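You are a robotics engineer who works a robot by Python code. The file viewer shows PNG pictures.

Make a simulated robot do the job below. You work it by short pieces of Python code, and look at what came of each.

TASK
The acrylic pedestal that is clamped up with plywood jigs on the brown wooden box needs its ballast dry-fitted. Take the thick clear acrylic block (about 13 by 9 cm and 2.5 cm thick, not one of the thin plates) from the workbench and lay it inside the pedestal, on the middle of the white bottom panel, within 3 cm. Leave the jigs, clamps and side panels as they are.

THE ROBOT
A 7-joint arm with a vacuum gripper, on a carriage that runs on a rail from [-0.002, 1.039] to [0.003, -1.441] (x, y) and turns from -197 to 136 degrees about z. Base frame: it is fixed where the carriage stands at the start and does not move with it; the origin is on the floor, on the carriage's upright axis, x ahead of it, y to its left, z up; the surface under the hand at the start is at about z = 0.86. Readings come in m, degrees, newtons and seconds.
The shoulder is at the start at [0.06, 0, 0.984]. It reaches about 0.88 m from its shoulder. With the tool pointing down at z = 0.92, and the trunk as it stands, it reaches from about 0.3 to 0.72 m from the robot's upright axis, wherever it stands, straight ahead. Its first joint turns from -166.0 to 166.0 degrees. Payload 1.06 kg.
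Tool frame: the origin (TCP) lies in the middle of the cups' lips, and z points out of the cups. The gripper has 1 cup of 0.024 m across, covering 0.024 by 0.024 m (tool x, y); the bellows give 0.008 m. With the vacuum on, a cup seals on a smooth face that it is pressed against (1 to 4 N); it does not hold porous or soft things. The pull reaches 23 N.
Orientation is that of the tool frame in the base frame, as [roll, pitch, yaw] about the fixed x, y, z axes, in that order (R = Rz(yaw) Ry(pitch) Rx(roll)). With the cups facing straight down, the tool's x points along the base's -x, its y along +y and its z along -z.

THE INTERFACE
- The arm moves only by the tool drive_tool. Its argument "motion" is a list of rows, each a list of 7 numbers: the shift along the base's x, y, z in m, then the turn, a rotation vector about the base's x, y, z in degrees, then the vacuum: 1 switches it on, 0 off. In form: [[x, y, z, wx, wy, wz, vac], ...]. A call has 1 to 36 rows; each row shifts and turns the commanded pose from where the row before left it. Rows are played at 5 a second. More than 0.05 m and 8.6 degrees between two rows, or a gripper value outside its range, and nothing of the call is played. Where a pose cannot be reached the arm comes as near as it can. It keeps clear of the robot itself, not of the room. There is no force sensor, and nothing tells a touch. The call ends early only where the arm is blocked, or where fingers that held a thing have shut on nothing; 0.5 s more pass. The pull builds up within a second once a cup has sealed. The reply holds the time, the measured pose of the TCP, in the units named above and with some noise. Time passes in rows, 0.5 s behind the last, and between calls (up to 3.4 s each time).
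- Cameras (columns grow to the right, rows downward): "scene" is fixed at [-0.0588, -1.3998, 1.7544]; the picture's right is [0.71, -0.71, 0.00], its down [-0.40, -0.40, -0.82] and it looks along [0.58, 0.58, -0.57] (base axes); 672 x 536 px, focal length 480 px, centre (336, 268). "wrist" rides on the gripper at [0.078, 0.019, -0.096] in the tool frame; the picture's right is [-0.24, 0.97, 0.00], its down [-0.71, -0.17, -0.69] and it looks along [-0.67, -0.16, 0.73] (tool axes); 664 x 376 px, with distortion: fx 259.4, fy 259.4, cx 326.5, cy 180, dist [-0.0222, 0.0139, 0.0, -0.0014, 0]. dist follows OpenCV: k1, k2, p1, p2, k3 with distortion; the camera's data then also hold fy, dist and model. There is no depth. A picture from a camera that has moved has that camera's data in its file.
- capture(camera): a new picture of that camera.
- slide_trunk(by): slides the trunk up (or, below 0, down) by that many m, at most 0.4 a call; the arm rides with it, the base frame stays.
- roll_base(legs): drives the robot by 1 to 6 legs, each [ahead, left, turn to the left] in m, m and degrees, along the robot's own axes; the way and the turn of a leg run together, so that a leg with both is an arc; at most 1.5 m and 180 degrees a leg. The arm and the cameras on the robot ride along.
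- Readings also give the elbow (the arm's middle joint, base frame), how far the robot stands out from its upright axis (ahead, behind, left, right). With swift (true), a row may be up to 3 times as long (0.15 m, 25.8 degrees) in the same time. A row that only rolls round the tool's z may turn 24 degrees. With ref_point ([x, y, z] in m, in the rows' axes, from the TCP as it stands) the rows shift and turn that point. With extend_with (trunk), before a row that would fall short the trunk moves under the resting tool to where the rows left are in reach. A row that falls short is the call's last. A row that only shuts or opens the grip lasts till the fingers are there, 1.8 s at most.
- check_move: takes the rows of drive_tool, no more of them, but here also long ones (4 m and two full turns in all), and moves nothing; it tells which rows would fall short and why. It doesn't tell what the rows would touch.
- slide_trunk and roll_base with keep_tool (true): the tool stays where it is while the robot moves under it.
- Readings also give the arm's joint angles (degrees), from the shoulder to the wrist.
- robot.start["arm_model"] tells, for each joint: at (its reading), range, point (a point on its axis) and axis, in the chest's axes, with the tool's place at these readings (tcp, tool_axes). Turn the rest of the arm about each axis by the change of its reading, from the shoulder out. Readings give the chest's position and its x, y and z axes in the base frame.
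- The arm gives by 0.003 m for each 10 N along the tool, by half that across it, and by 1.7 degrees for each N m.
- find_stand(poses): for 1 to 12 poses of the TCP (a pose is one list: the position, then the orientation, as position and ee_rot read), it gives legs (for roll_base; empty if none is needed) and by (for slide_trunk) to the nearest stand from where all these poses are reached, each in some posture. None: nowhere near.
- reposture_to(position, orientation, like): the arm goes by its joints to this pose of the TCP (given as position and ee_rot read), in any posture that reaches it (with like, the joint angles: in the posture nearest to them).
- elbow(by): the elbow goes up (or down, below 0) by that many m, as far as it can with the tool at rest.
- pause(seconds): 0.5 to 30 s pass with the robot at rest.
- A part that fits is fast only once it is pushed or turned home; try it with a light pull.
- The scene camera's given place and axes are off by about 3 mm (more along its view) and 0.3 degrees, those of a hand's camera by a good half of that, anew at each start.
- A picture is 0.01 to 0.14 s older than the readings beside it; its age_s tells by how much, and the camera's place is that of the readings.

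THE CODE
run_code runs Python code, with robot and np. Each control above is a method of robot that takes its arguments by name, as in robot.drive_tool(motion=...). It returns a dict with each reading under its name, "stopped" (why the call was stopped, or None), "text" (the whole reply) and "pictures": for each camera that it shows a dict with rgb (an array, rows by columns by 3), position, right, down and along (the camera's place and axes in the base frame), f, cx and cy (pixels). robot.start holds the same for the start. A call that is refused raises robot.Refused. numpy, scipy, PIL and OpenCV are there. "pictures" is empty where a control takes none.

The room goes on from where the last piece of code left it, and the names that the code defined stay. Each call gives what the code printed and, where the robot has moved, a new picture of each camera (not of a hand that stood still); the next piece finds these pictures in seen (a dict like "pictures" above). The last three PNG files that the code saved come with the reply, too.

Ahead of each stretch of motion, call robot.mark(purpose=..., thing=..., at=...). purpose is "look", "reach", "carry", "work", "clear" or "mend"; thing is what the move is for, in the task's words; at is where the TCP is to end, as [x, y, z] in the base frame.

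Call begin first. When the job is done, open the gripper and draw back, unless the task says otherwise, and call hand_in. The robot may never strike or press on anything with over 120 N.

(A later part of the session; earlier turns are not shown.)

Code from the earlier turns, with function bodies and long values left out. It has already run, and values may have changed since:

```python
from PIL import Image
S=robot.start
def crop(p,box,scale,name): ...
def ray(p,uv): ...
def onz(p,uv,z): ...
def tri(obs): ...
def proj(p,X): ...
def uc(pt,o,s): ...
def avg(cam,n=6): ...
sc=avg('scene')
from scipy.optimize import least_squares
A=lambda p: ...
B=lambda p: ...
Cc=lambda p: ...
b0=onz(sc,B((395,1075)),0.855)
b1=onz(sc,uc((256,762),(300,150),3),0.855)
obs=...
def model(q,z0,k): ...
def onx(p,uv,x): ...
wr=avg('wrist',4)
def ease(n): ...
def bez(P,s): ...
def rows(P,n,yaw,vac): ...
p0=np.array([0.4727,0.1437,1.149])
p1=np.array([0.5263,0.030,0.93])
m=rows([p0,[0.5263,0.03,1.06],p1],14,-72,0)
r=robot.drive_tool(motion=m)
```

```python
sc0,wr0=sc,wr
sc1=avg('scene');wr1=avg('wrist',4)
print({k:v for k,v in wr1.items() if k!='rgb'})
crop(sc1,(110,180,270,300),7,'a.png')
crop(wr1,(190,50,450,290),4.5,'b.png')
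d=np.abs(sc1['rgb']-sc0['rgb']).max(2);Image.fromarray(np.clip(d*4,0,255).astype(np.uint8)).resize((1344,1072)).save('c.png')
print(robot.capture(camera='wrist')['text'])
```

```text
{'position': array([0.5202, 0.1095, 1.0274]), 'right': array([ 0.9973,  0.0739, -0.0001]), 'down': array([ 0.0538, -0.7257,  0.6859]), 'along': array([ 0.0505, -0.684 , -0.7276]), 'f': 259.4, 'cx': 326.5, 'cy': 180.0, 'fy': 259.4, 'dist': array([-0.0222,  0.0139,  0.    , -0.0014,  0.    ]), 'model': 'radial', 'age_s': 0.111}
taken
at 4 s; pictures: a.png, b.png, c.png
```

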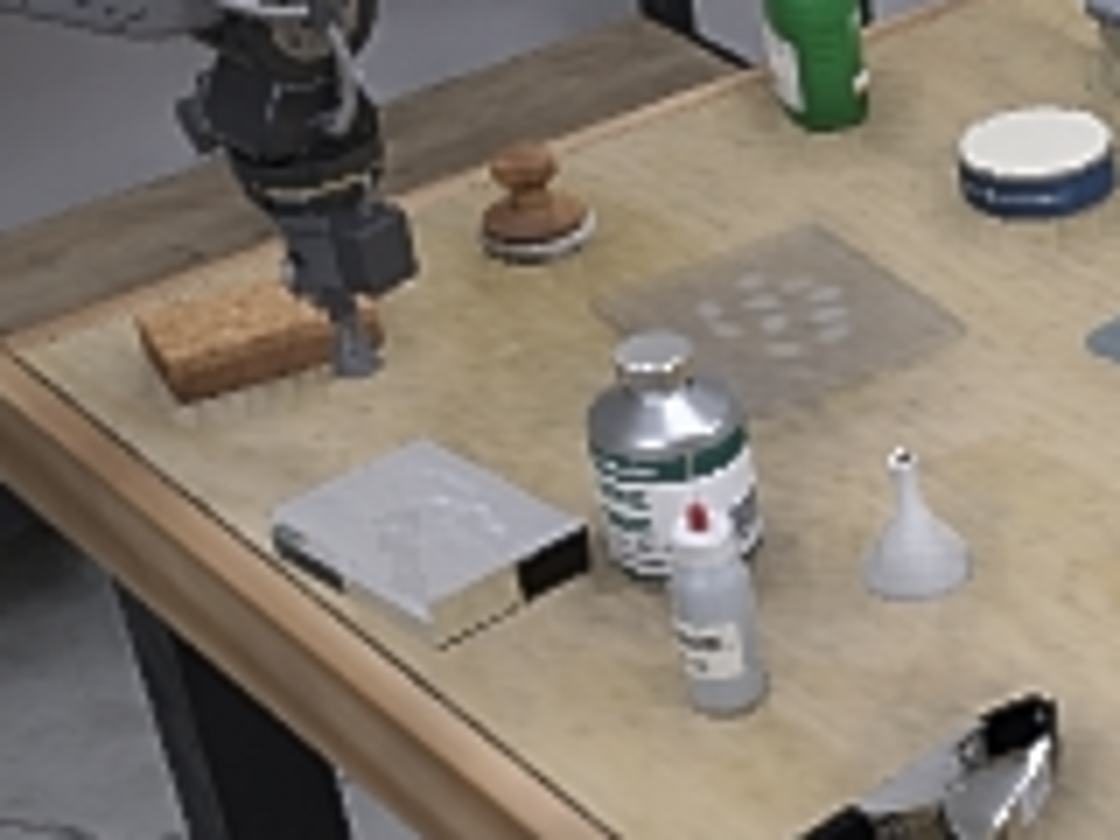

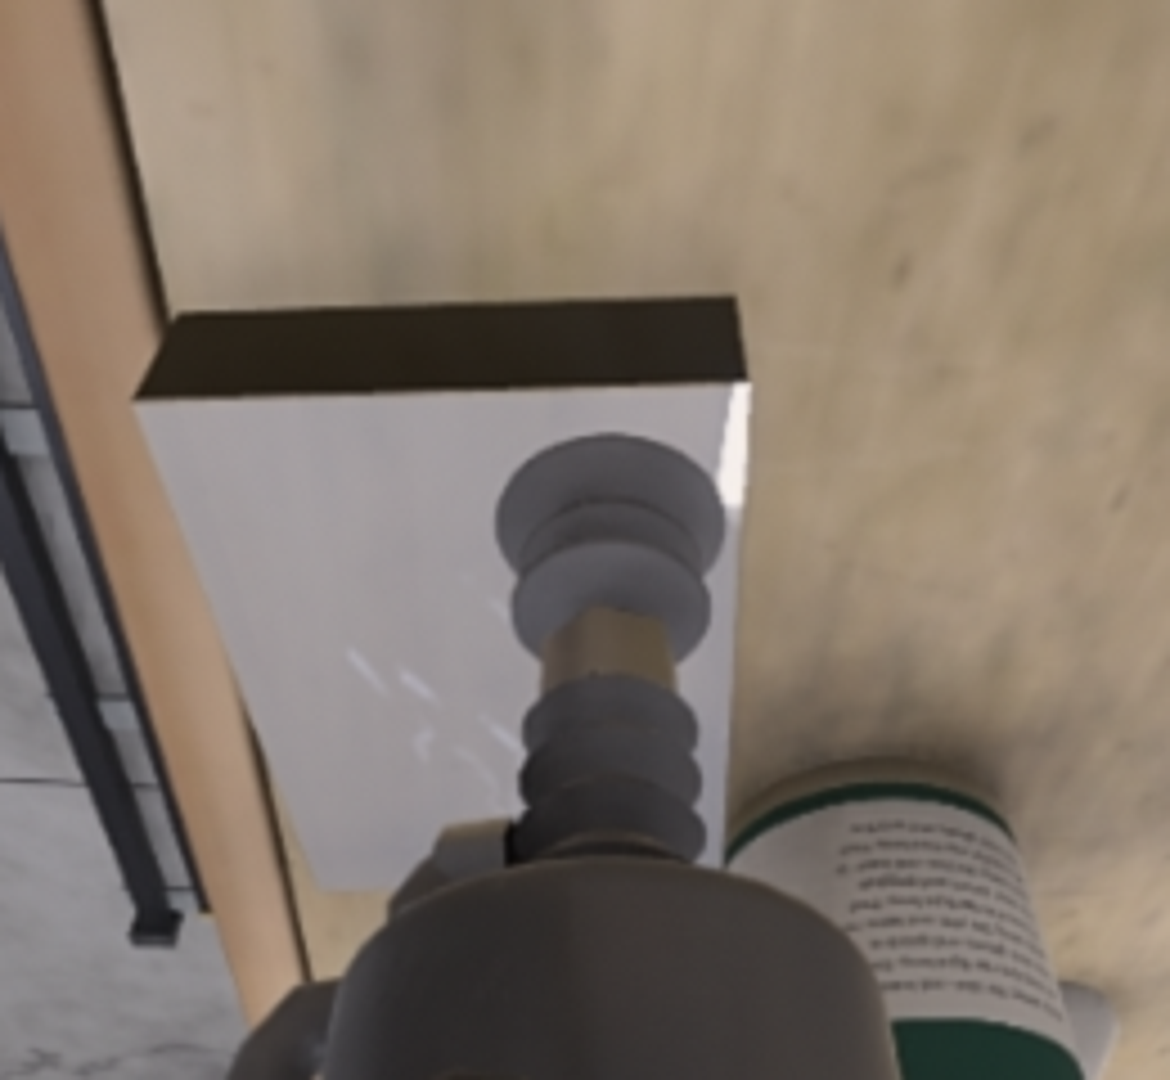

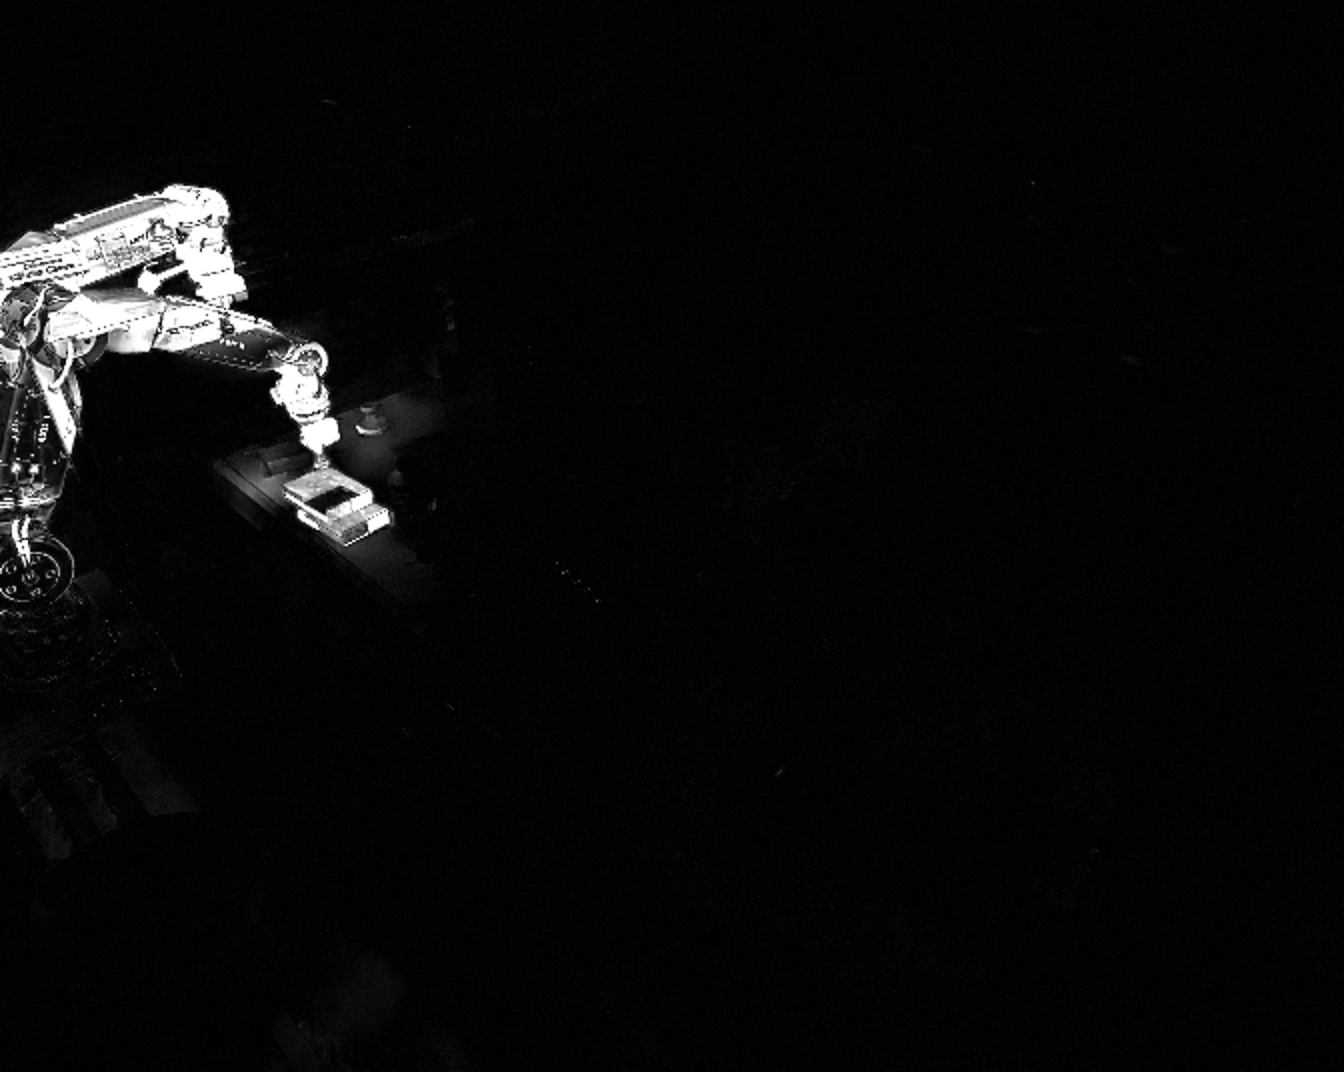

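```python
sc2=avg('scene');wr2=avg('wrist',4)
print(np.abs(sc2['rgb']-sc1['rgb'])[230:280,140:200].max(),np.abs(wr2['rgb']-wr1['rgb'])[100:260,200:380].max())
crop(wr2,(190,50,450,290),4.5,'b.png')
W=lambda p:uc(p,(190,50),4.5);Sx=lambda p:uc(p,(110,180),7)
for a,b in[((272,517),(134,400)),((424,440),(750,381)),((425,622),(320,890))]:
    print(tri([(sc1,Sx(a)),(wr1,W(b))]),onz(wr1,W(b),0.88),onz(sc1,Sx(a),0.88))
print(onz(sc1,Sx((587,522)),0.88))
print(onz(wr1,W((178,314)),0.855),onz(wr1,W((736,296)),0.855))
print('can',onz(sc1,Sx((680,545)),0.855),'bottle',onz(sc1,Sx((727,690)),0.855))
print(wr2['position'])
```

```text
1.6666666666666856 3.25
(array([0.4559, 0.0046, 0.8807]), [0.0007, 0.0007]) [0.4549 0.0043 0.88  ] [0.4568 0.0052 0.88  ]
(array([0.5452, 0.0161, 0.8813]), [0.0017, 0.0017]) [0.5472 0.0145 0.88  ] [0.5442 0.0178 0.88  ]
(array([ 0.4667, -0.1278,  0.8801]), [0.0031, 0.0031]) [ 0.4694 -0.1297  0.88  ] [ 0.4637 -0.1274  0.88  ]
[ 0.5613 -0.1057  0.88  ]
[0.4547 0.0044 0.855 ] [0.5469 0.0146 0.855 ]
can [ 0.6   -0.119  0.855] bottle [ 0.5484 -0.2387  0.855 ]
[0.5202 0.1095 1.0274]
at 4 s; pictures: b.png
```

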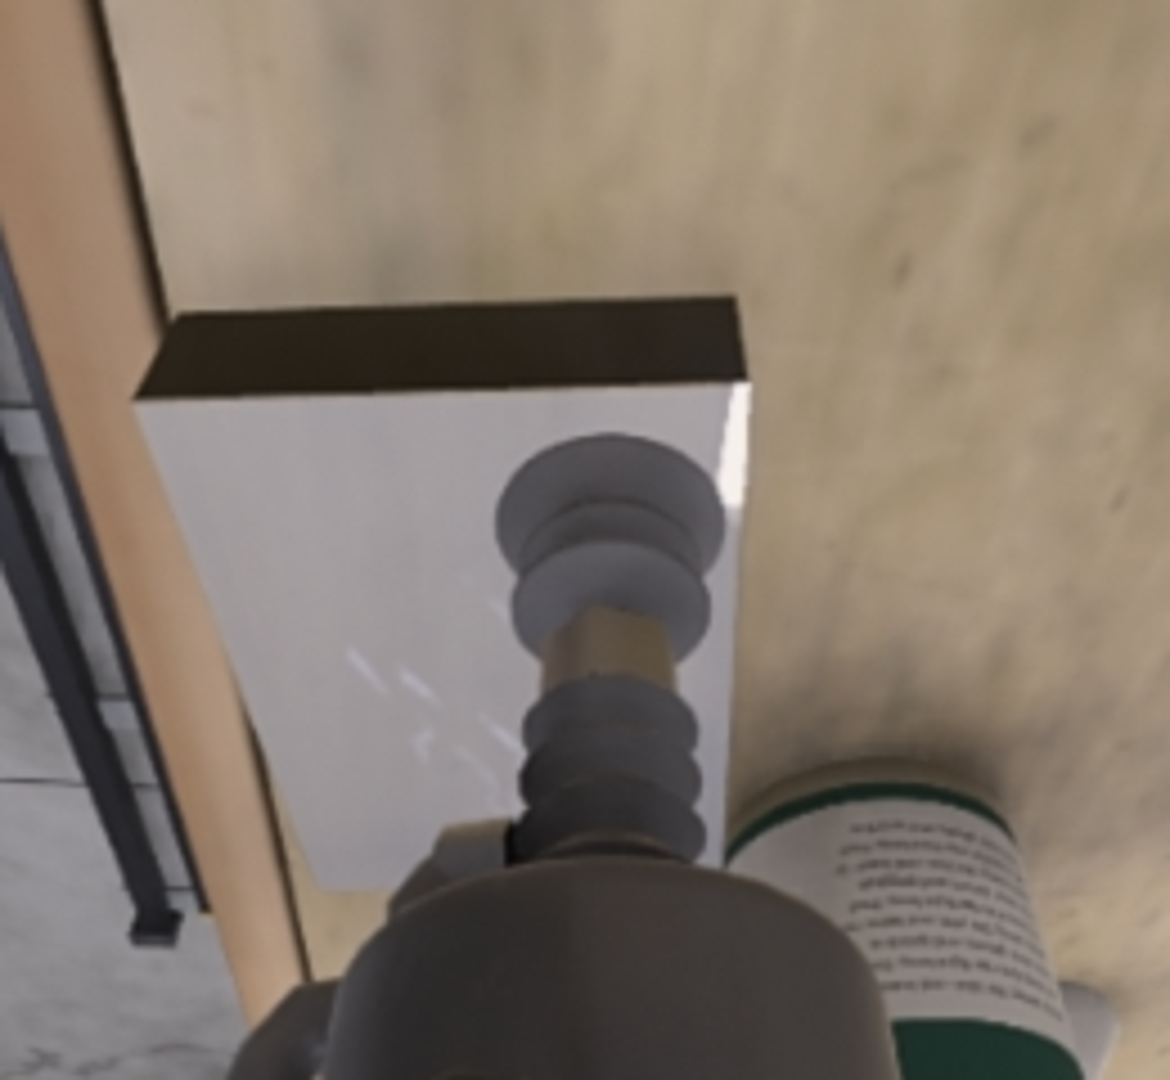

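```python
g=np.array([0.5082,-0.0556,0.8765])
pa=g+[0,0,0.016]
s=np.array([0,.06,.2,.4,.6,.77,.9,1.]);X=np.array([bez([p1,[g[0],g[1],0.935],[g[0],g[1],0.92],pa],u) for u in s])
m=[[*map(float,d),0,0,0,0] for d in np.diff(X,axis=0)]+[[0,0,-d,0,0,0,1] for d in(0.006,0.005,0.003,0.002,0)]
robot.mark(purpose='reach',thing='thick clear acrylic block',at=g.tolist())
r=robot.drive_tool(motion=m);print(r['text'])
wg=avg('wrist',3);crop(wg,(150,0,500,300),3.5,'a.png')
```

```text
time_s: 6.0
position: [0.5077, -0.0544, 0.8829]
ee_rot: [179.9, 0.0, 107.8]
joint angles: [7.2, 22.8, 0.3, 107.2, -0.1, 50.0, 65.3]
elbow: [0.2213, -0.0206, 1.2741]
joints allow a turn about the tool's z of: [150.0, -280.0]
trunk travel left (down, up): [-0.391, 0.199]
robot x, y, heading: [-0.0007, -0.0, 0.1]
stands out: [0.557, 0.223, 1.249, 1.652]
chest position: [-0.0007, 0.002, 0.9847]
chest axes: [[1.0, 0.0001, 0.0011], [-0.0001, 1.0, -0.0003], [-0.0011, 0.0003, 1.0]]
at 6 s; pictures: scene, wrist, a.png
```

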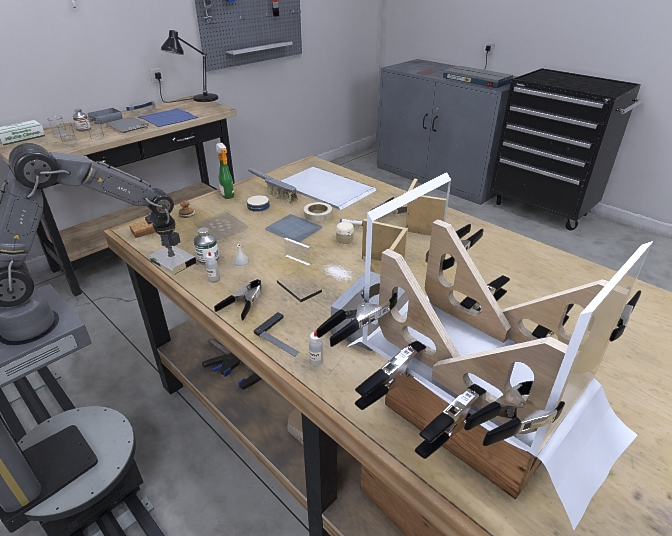

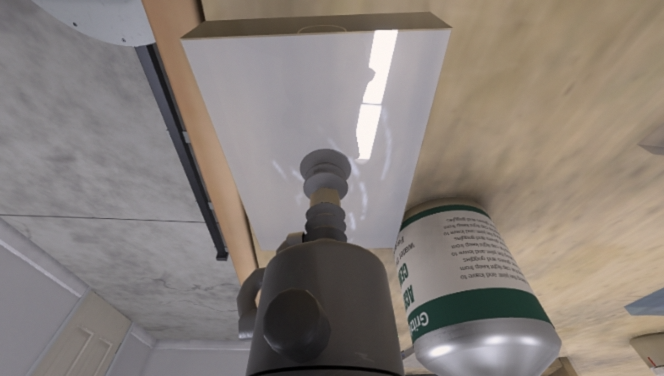

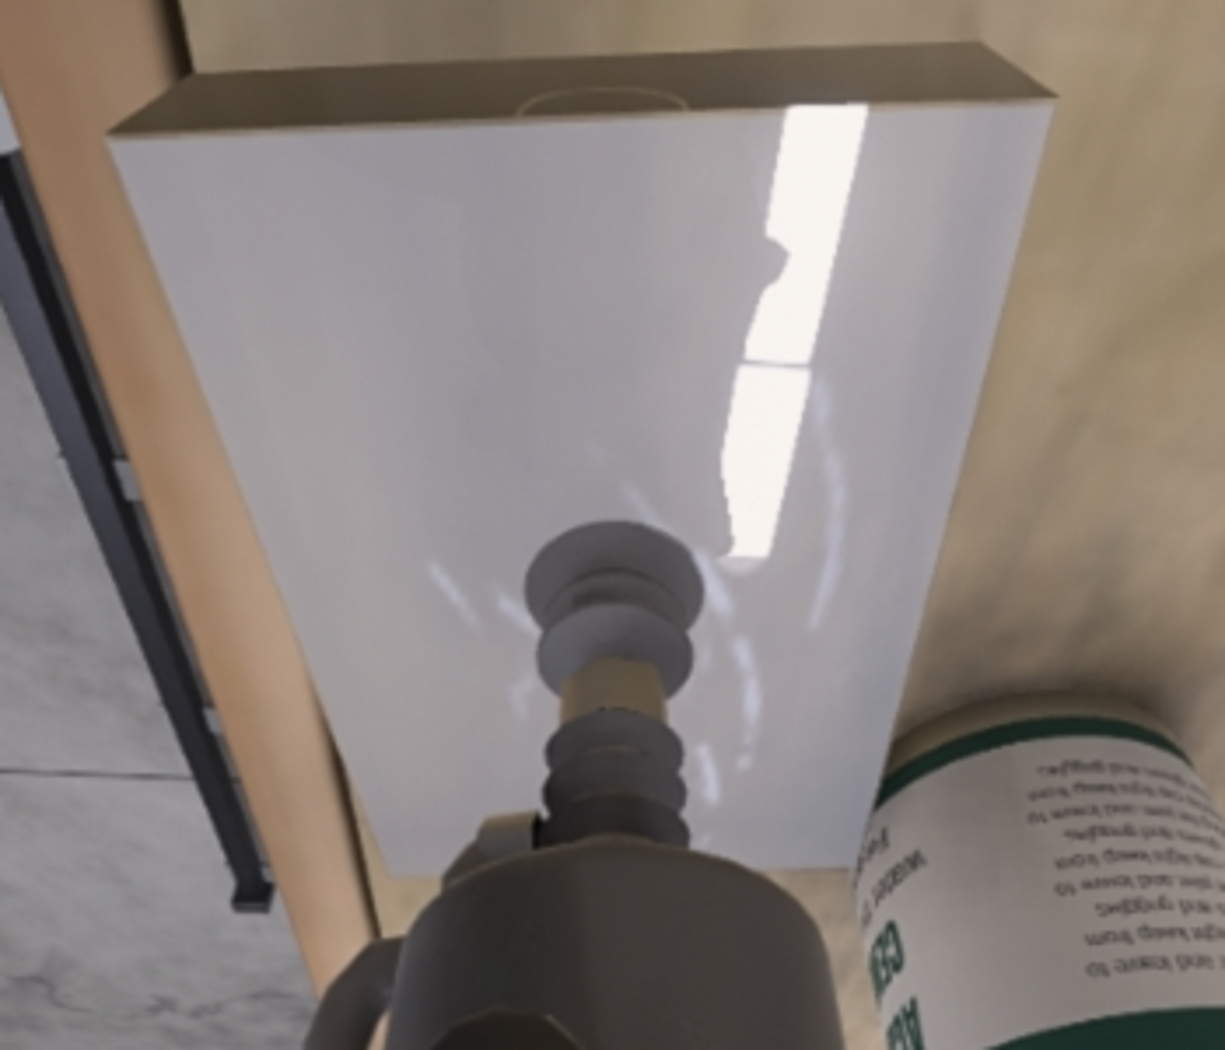

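```python
p2=np.array([0.42,0.0,1.06])
m=rows([g,g+[-0.012,0.004,0.09],p2],12,-6,1)
robot.mark(purpose='carry',thing='thick clear acrylic block',at=[0.684,-1.08,1.04])
r=robot.drive_tool(motion=m);print(r['text'])
```

```text
time_s: 8.7
position: [0.4195, 0.0007, 1.062]
ee_rot: [-179.9, -0.2, 102.2]
joint angles: [2.3, -3.8, 2.1, 109.4, 0.3, 74.6, 77.6]
elbow: [0.0764, -0.0002, 1.317]
joints allow a turn about the tool's z of: [90.0, -250.0]
trunk travel left (down, up): [-0.391, 0.199]
robot x, y, heading: [-0.0007, -0.0, 0.1]
stands out: [0.458, 0.223, 1.249, 1.652]
chest position: [0.0014, -0.0006, 0.9838]
chest axes: [[1.0, 0.0, 0.0], [0.0, 1.0, -0.0001], [0.0, 0.0001, 1.0]]
at 9 s; pictures: scene, wrist
```

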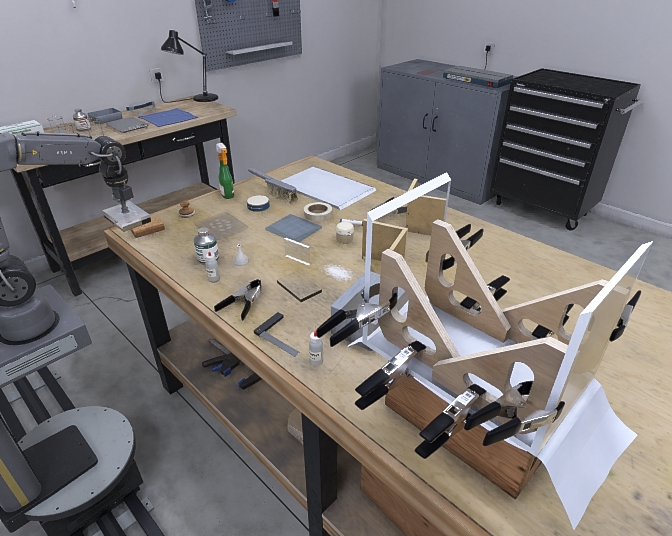

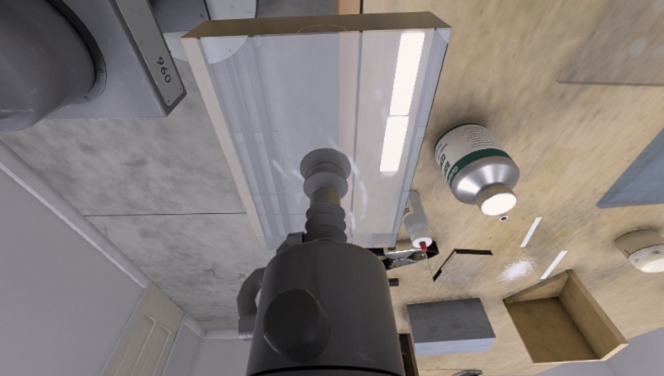

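```python
j=onx(sc,A((500,850)),.59);print(j,onz(sc,A((45,1050)),j[2]))
j=onx(sc,B((455,410)),.567);print(j,onz(sc,B((100,640)),j[2]))
robot.mark(purpose='carry',thing='thick clear acrylic block',at=[0.684,-1.08,1.04])
r=robot.slide_trunk(by=0.19);print(r['text'])
if r['stopped'] is None and r['position'][2]>1.24:
    r=robot.roll_base(legs=[[0,-1.08,0]]);print(r['text'])
```

```text
[ 0.59   -0.9224  1.1211] [ 0.4059 -0.8843  1.1211]
[ 0.567  -1.2333  1.1196] [ 0.4277 -1.2045  1.1196]
time_s: 11.6
position: [0.4206, 0.0012, 1.2512]
ee_rot: [-179.9, -0.2, 102.2]
joint angles: [4.5, -3.8, 4.3, 109.4, 0.4, 74.5, 77.4]
elbow: [0.0733, 0.0047, 1.508]
trunk travel left (down, up): [-0.581, 0.009]
robot x, y, heading: [-0.0007, -0.0, 0.1]
stands out: [0.459, 0.223, 1.249, 1.652]
chest position: [-0.0005, 0.0, 1.1752]
chest axes: [[1.0, 0.0, -0.0001], [0.0, 1.0, 0.0], [0.0001, 0.0, 1.0]]
time_s: 17.4
position: [0.4209, -1.0906, 1.2515]
ee_rot: [-180.0, -0.1, 100.3]
joint angles: [4.6, -3.8, 4.3, 109.3, 0.4, 74.6, 77.4]
elbow: [0.0753, -1.0773, 1.5045]
trunk travel left (down, up): [-0.581, 0.009]
robot x, y, heading: [0.0022, -1.0773, -2.0]
stands out: [0.459, 0.223, 2.329, 0.578]
chest position: [0.0022, -1.0765, 1.1746]
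chest axes: [[0.9995, -0.0326, -0.0003], [0.0326, 0.9995, 0.0], [0.0003, -0.0001, 1.0]]
at 17 s; pictures: scene, wrist
```

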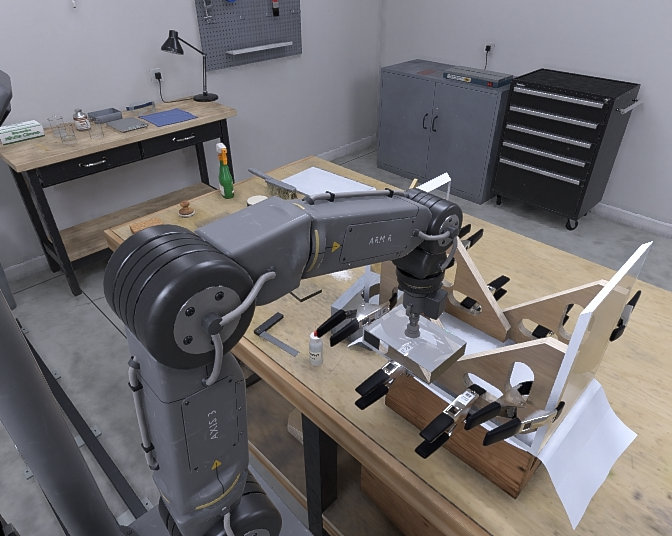

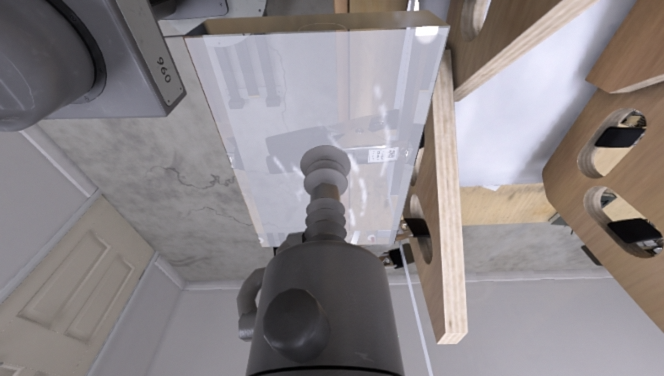

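```python
w3=avg('wrist',5);s3=avg('scene',4)
print({k:v for k,v in w3.items() if k!='rgb'})
crop(w3,(400,0,664,200),5,'a.png');crop(w3,(380,170,664,376),5,'b.png')
d=np.abs(s3['rgb']-sc0['rgb']).max(2);Image.fromarray(np.clip(d*4,0,255).astype(np.uint8)).save('c.png')
```

```text
{'position': array([ 0.4252, -1.0103,  1.3474]), 'right': array([ 0.9983, -0.0579, -0.0025]), 'down': array([-0.0407, -0.7303,  0.682 ]), 'along': array([-0.0413, -0.6807, -0.7314]), 'f': 259.4, 'cx': 326.5, 'cy': 180.0, 'fy': 259.4, 'dist': array([-0.0222,  0.0139,  0.    , -0.0014,  0.    ]), 'model': 'radial', 'age_s': 0.119}
at 17 s; pictures: a.png, b.png, c.png
```

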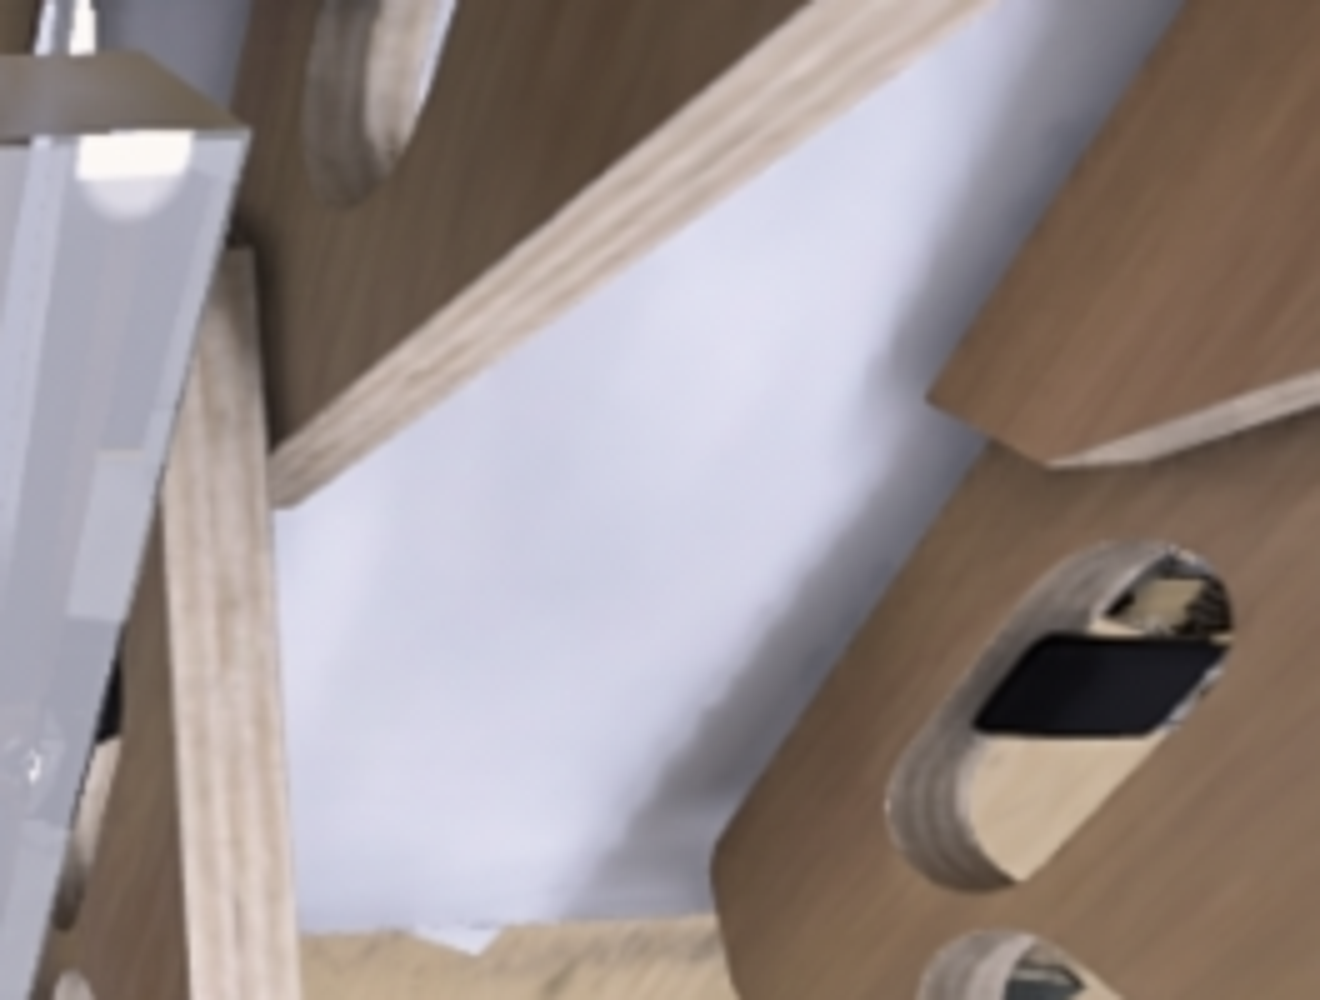

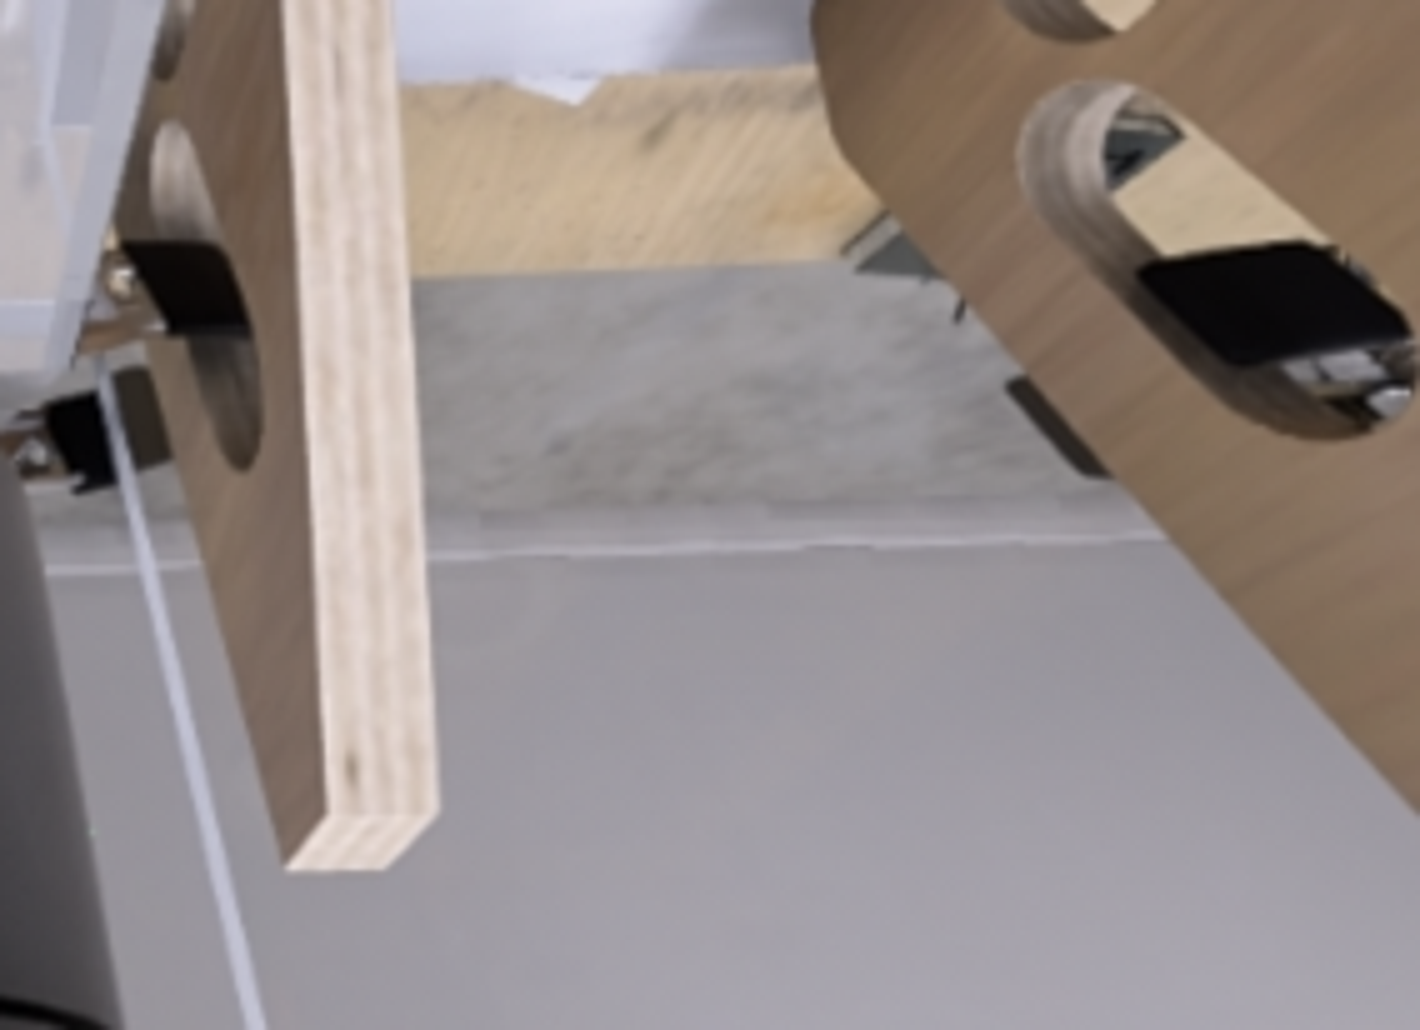

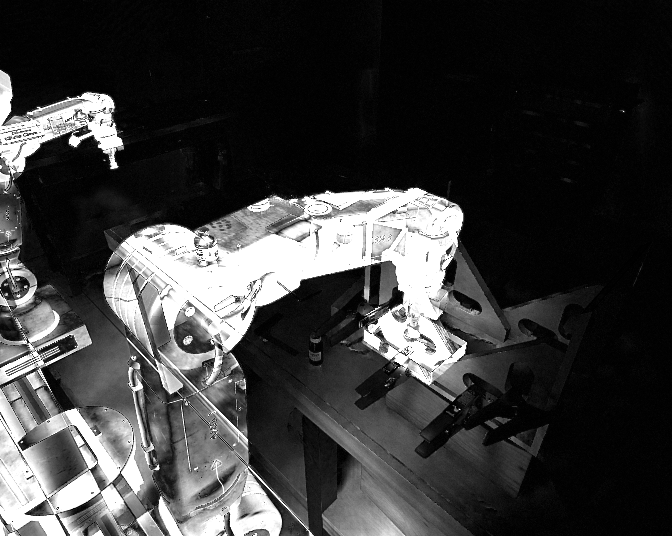

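```python
Wa=lambda p:uc(p,(400,0),5);Wb=lambda p:uc(p,(380,170),5);D=lambda p:uc(p,(370,230),5)
pairs={'far1 foot':(D((668,561)),Wa((927,400))),'far1 tip':(D((686,502)),Wa((1047,466))),'near2 top out':(D((871,567)),Wb((328,812))),'near2 top in':(D((903,535)),Wb((440,810))),'near2 tip in':(D((347,657)),Wa((252,247)))}
for off in(0,.5):
  for k,(a,b) in pairs.items(): print(off,k,tri([(sc0,np.add(a,off)),(w3,np.add(b,off))]))
print('near1 tip inner',onz(w3,Wa((298,505)),1.047))
G=lambda p:uc(p,(150,0),3.5)
for z in(.881,.883,.885):
    C=np.array([onz(wg,G(p),z) for p in[(107,135),(1057,97),(850,868),(388,877)]])
    print(z,C.mean(0),[np.linalg.norm(C[i]-C[(i+1)%4]).round(4) for i in range(4)])
v=(C[0]+C[1]-C[2]-C[3]);print(np.degrees(np.arctan2(-v[0],v[1])),wg['position'])
```

```text
0 far1 foot (array([ 0.6897, -1.1325,  1.0777]), [0.0002, 0.0002])
0 far1 tip (array([ 0.6902, -1.1331,  1.1092]), [0.0007, 0.0007])
0 near2 top out (array([ 0.5094, -1.2534,  1.2767]), [0.0005, 0.0005])
0 near2 top in (array([ 0.5282, -1.254 ,  1.2768]), [0.0002, 0.0002])
0 near2 tip in (array([ 0.5276, -1.0852,  1.1063]), [0.0001, 0.0001])
0.5 far1 foot (array([ 0.6911, -1.1335,  1.0766]), [0.0002, 0.0002])
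0.5 far1 tip (array([ 0.6915, -1.134 ,  1.1081]), [0.0002, 0.0002])
0.5 near2 top out (array([ 0.5097, -1.2542,  1.2766]), [0.0009, 0.0009])
0.5 near2 top in (array([ 0.5285, -1.2548,  1.2767]), [0.0006, 0.0006])
0.5 near2 tip in (array([ 0.5286, -1.086 ,  1.1049]), [0.0003, 0.0003])
near1 tip inner [ 0.58   -1.1648  1.047 ]
0.881 [ 0.5073 -0.0658  0.881 ] [np.float64(0.0926), np.float64(0.1349), np.float64(0.0918), np.float64(0.1343)]
0.883 [ 0.5072 -0.0639  0.883 ] [np.float64(0.0907), np.float64(0.1321), np.float64(0.0899), np.float64(0.1316)]
0.885 [ 0.5071 -0.0621  0.885 ] [np.float64(0.0888), np.float64(0.1294), np.float64(0.0881), np.float64(0.1289)]
5.855816766192342 [0.5025 0.0249 0.9792]
at 17 s; pictures: none, as the robot has not moved
```

```python
cup=onz(wg,G((615,590)),.8835);print('cup',cup)
for z0 in(1.065,):
    rr=least_squares(lambda q:np.concatenate([proj(sc0,model(q,z0,k))[0]-v for k,v in obs.items()]),[0.65,-0.9,0,0.3,0.45,0.3]);print(rr.x)
print('near1 inner',onz(w3,Wa((298,505)),1.107))
p3=np.array([0.4209,-1.0906,1.2515]);T=np.array([0.618,-1.102,1.21])
P=[p3,[0.53,T[1],1.285],[T[0],T[1],1.29],[T[0],T[1],1.27],T]
for u in ease(13): print(bez(P,u))
m=rows(P,13,1.9,1)
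ck=robot.check_move(motion=m+[[0,0,-0.11,0,0,0,1]])['text'];print(ck)
if 'every row is in reach' in ck:
    robot.mark(purpose='carry',thing='thick clear acrylic block',at=[0.618,-1.102,1.103])
    r=robot.drive_tool(motion=m);print(r['text'])
```

```text
cup [ 0.5082 -0.057   0.8835]
[ 0.6188 -1.1087  0.0045  0.2402  0.3794  0.3018]
near1 inner [ 0.5491 -1.1339  1.107 ]
[ 0.4209 -1.0906  1.2515]
[ 0.4282 -1.0913  1.2537]
[ 0.4481 -1.0932  1.2593]
[ 0.477  -1.0956  1.2665]
[ 0.5103 -1.0979  1.2731]
[ 0.5433 -1.0997  1.2774]
[ 0.572  -1.1009  1.2778]
[ 0.5935 -1.1016  1.2737]
[ 0.6072 -1.1019  1.265 ]
[ 0.6144 -1.102   1.2526]
[ 0.6172 -1.102   1.2382]
[ 0.6179 -1.102   1.2243]
[ 0.618 -1.102  1.214]
[ 0.618 -1.102  1.21 ]
every row is in reach
time_s: 20.4
position: [0.6185, -1.1035, 1.211]
ee_rot: [180.0, -0.3, 102.3]
joint angles: [2.9, 32.3, 3.7, 68.3, -1.7, 79.5, 76.3]
elbow: [0.2686, -1.0937, 1.4367]
joints allow a turn about the tool's z of: [100.0, -270.0]
trunk travel left (down, up): [-0.581, 0.009]
robot x, y, heading: [0.0022, -1.0775, -2.0]
stands out: [0.656, 0.223, 2.329, 0.578]
chest position: [0.0022, -1.0766, 1.1746]
chest axes: [[0.9995, -0.0326, -0.0002], [0.0326, 0.9995, 0.0], [0.0002, 0.0, 1.0]]
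at 20 s; pictures: scene, wrist
```

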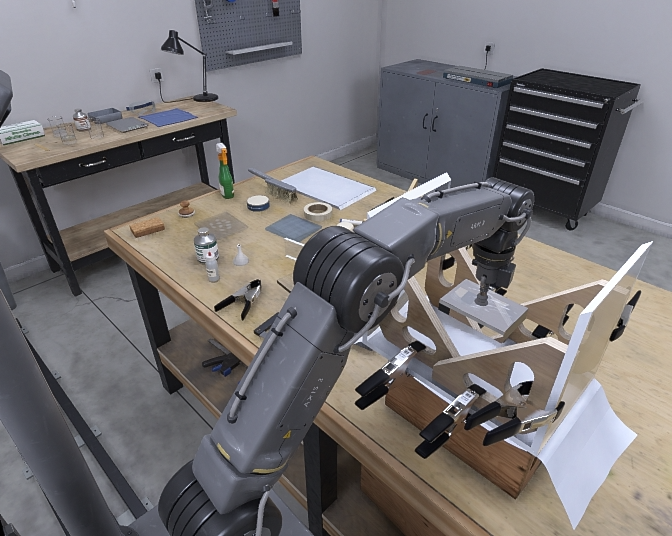

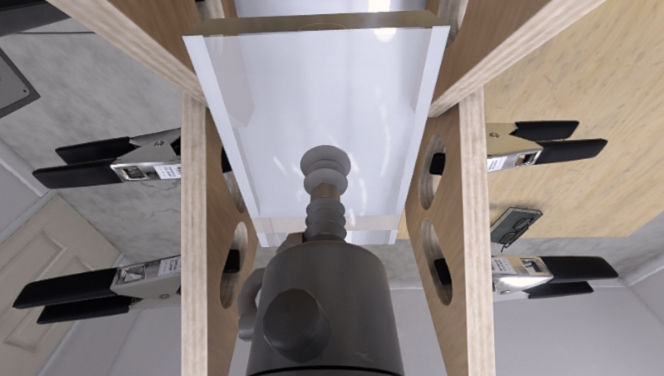

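```python
m=[[0,0,-d,0,0,0,1] for d in(0.006,0.015,0.022,0.022,0.017,0.011,0.007,0.005,0.003,0.002)]
robot.mark(purpose='carry',thing='thick clear acrylic block',at=[0.618,-1.102,1.100])
r=robot.drive_tool(motion=m);print(r['text'])
w4=avg('wrist',3);s4=avg('scene',3)
print(w4['position'])
crop(w4,(150,0,500,300),3.5,'a.png');crop(s4,(410,270,550,400),8,'b.png')
```

```text
time_s: 22.6
position: [0.6193, -1.1031, 1.1016]
ee_rot: [179.9, -0.2, 102.3]
joint angles: [2.4, 36.8, 2.8, 79.0, -1.7, 64.2, 76.4]
elbow: [0.289, -1.0968, 1.4207]
joints allow a turn about the tool's z of: [120.0, -280.0]
trunk travel left (down, up): [-0.581, 0.009]
robot x, y, heading: [0.0022, -1.0775, -2.0]
stands out: [0.658, 0.223, 2.329, 0.578]
chest position: [0.0018, -1.0765, 1.1747]
chest axes: [[0.9995, -0.0326, 0.0002], [0.0326, 0.9995, -0.0001], [-0.0002, 0.0001, 1.0]]
[ 0.6198 -1.0217  1.1981]
at 23 s; pictures: scene, wrist, a.png, b.png
```

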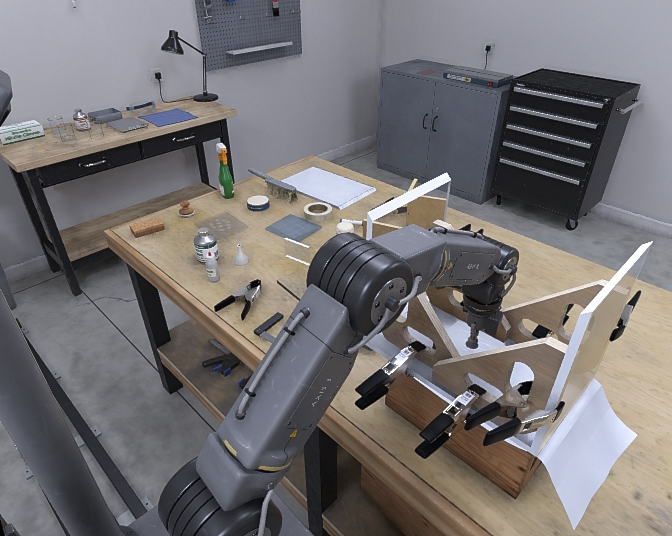

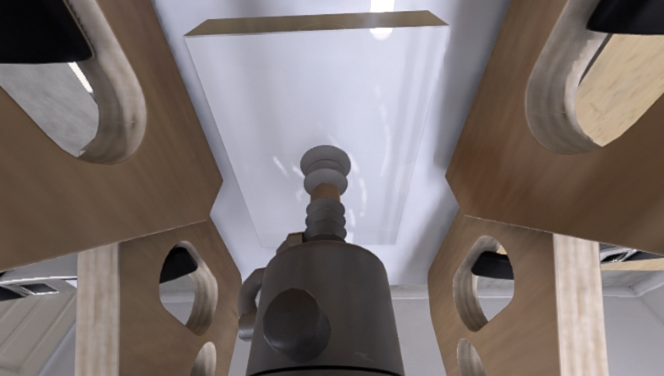

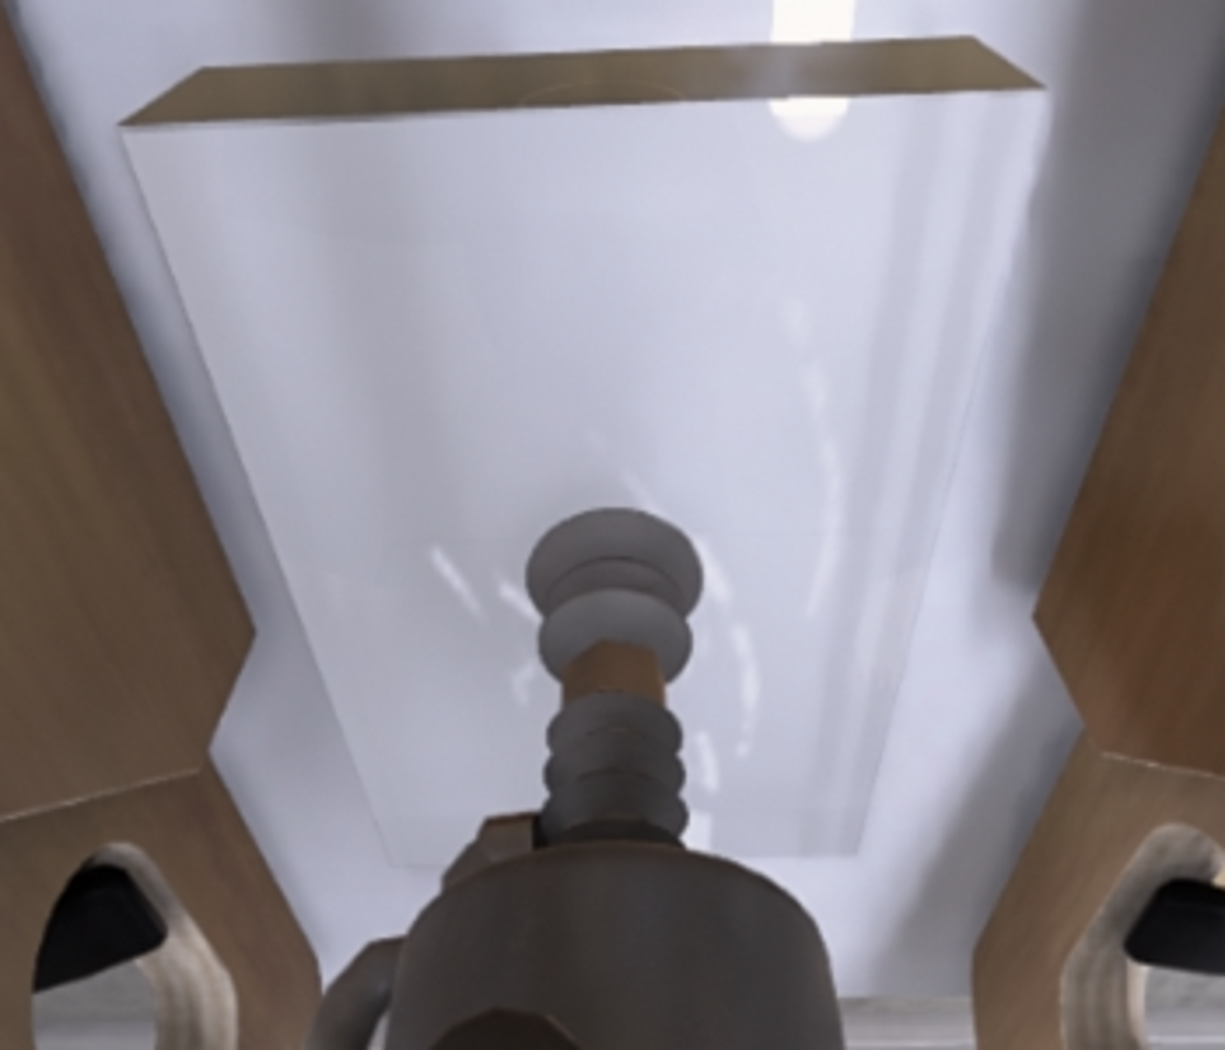

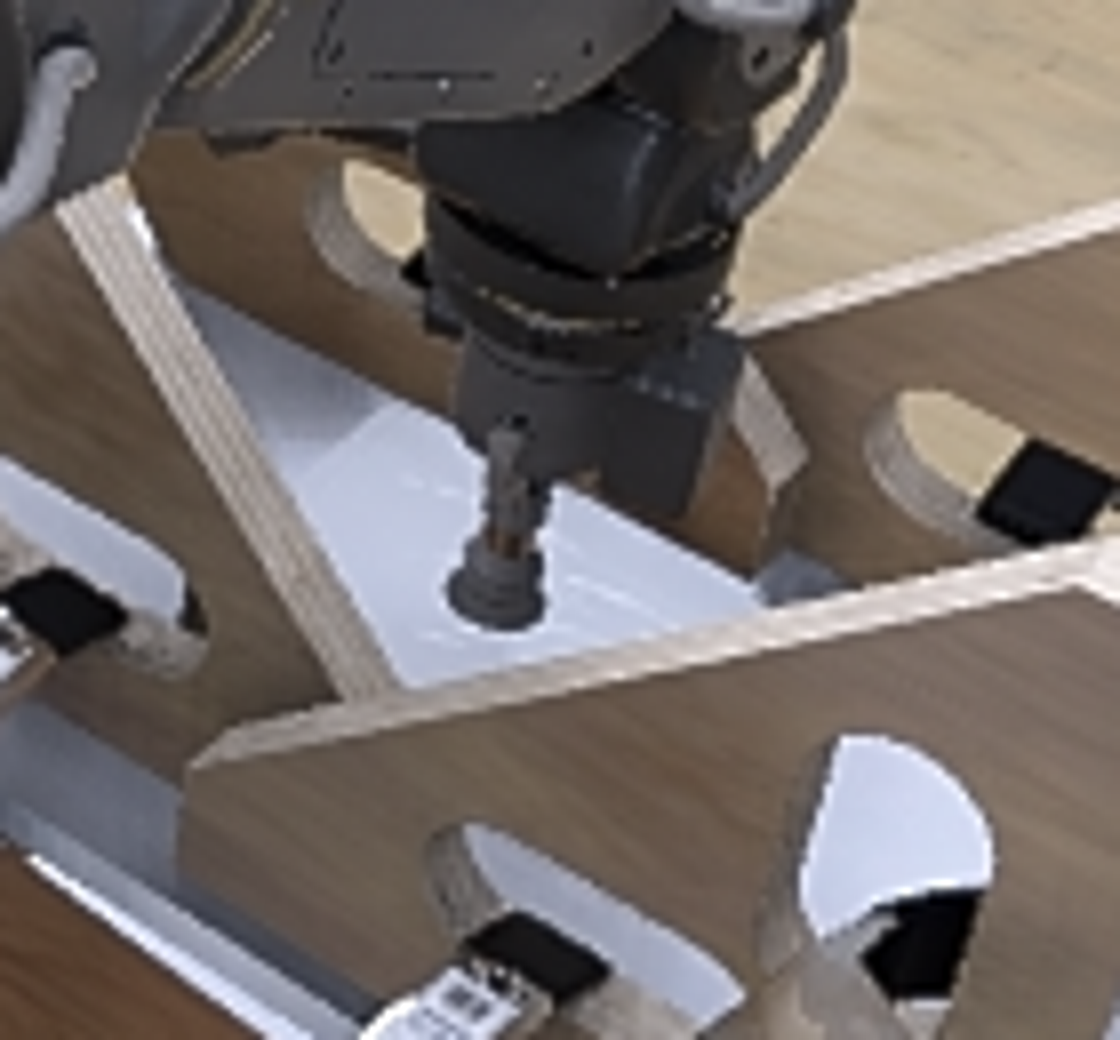

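```python
print('far foot',tri([(w4,G((1031,614))),(w3,Wa((927,400)))]),tri([(w4,G((1031,614))),(sc0,D((668,561)))]))
for z in(1.072,1.075,1.078):
    a=onz(w4,G((1031,614)),z);b=onz(w4,G((257,632)),z);print(z,a,b,np.linalg.norm(a-b))
for z in(1.072,1.075,1.078):
    a=onz(w4,G((200,68)),z);b=onz(w4,G((973,36)),z);print('bottom',z,np.linalg.norm(a-b))
for z in(.855,.858,.861):
    a=onz(wg,G((192,74)),z);b=onz(wg,G((980,41)),z);print('bottom at grasp',z,np.linalg.norm(a-b))
C=np.array([onz(w4,G(p),1.10) for p in[(119,125),(1048,87),(860,856),(393,866)]]);print(C.mean(0),[np.linalg.norm(C[i]-C[(i+1)%4]).round(4) for i in range(4)])
```

```text
far foot (array([ 0.6926, -1.134 ,  1.0749]), [0.0003, 0.0003]) (array([ 0.6914, -1.1322,  1.0769]), [0.0003, 0.0003])
1.072 [ 0.6946 -1.1369  1.072 ] [ 0.5481 -1.138   1.072 ] 0.14642878171228488
1.075 [ 0.6928 -1.1342  1.075 ] [ 0.5499 -1.1352  1.075 ] 0.1429451469372108
1.078 [ 0.691  -1.1315  1.078 ] [ 0.5516 -1.1324  1.078 ] 0.1394615121621365
bottom 1.072 0.0926419803114128
bottom 1.075 0.0904379680914744
bottom 1.078 0.0882339558715358
bottom at grasp 0.855 0.09340525096235129
bottom at grasp 0.858 0.09114908548016898
bottom at grasp 0.861 0.08889291999798654
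[ 0.6165 -1.1092  1.1   ] [np.float64(0.0898), np.float64(0.1306), np.float64(0.0908), np.float64(0.1305)]
at 23 s; pictures: none, as the robot has not moved
```

```python
robot.mark(purpose='carry',thing='thick clear acrylic block',at=[0.618,-1.102,1.0985])
r=robot.drive_tool(motion=[[0,0,-0.0015,0,0,0,1]]);print(r['position'],r['chest axes'])
e=[0.47,-1.10,1.28]
robot.mark(purpose='clear',thing='thick clear acrylic block',at=e)
q=np.array([0.618,-1.102,1.0985])
m=[[0,0,0,0,0,0,0]]*3+rows([q,q+[0,0,0.13],[0.60,-1.10,1.27],e],12,0,0)
r=robot.drive_tool(motion=m);print(r['text'])
w5=avg('wrist',3);s5=avg('scene',4)
crop(w5,(340,0,664,280),4,'a.png');crop(s5,(370,230,600,450),5,'b.png')
d=np.abs(s5['rgb']-sc0['rgb']).max(2);Image.fromarray(np.clip(d*3,0,255).astype(np.uint8)).resize((1344,1072)).save('c.png')
```

```text
[0.6193, -1.1031, 1.1014] [[0.9995, -0.0326, 0.0002], [0.0326, 0.9995, 0.0], [-0.0002, 0.0001, 1.0]]
time_s: 26.8
position: [0.4711, -1.0985, 1.2784]
ee_rot: [179.9, -0.2, 102.3]
joint angles: [2.8, 4.2, 1.9, 96.1, 0.1, 79.6, 74.9]
elbow: [0.1235, -1.0808, 1.5049]
joints allow a turn about the tool's z of: [90.0, -250.0]
trunk travel left (down, up): [-0.581, 0.009]
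robot x, y, heading: [0.0022, -1.0775, -2.0]
stands out: [0.509, 0.223, 2.329, 0.578]
chest position: [0.0021, -1.0767, 1.1746]
chest axes: [[0.9995, -0.0326, -0.0001], [0.0326, 0.9995, 0.0], [0.0001, 0.0, 1.0]]
at 27 s; pictures: scene, wrist, a.png, b.png, c.png
```

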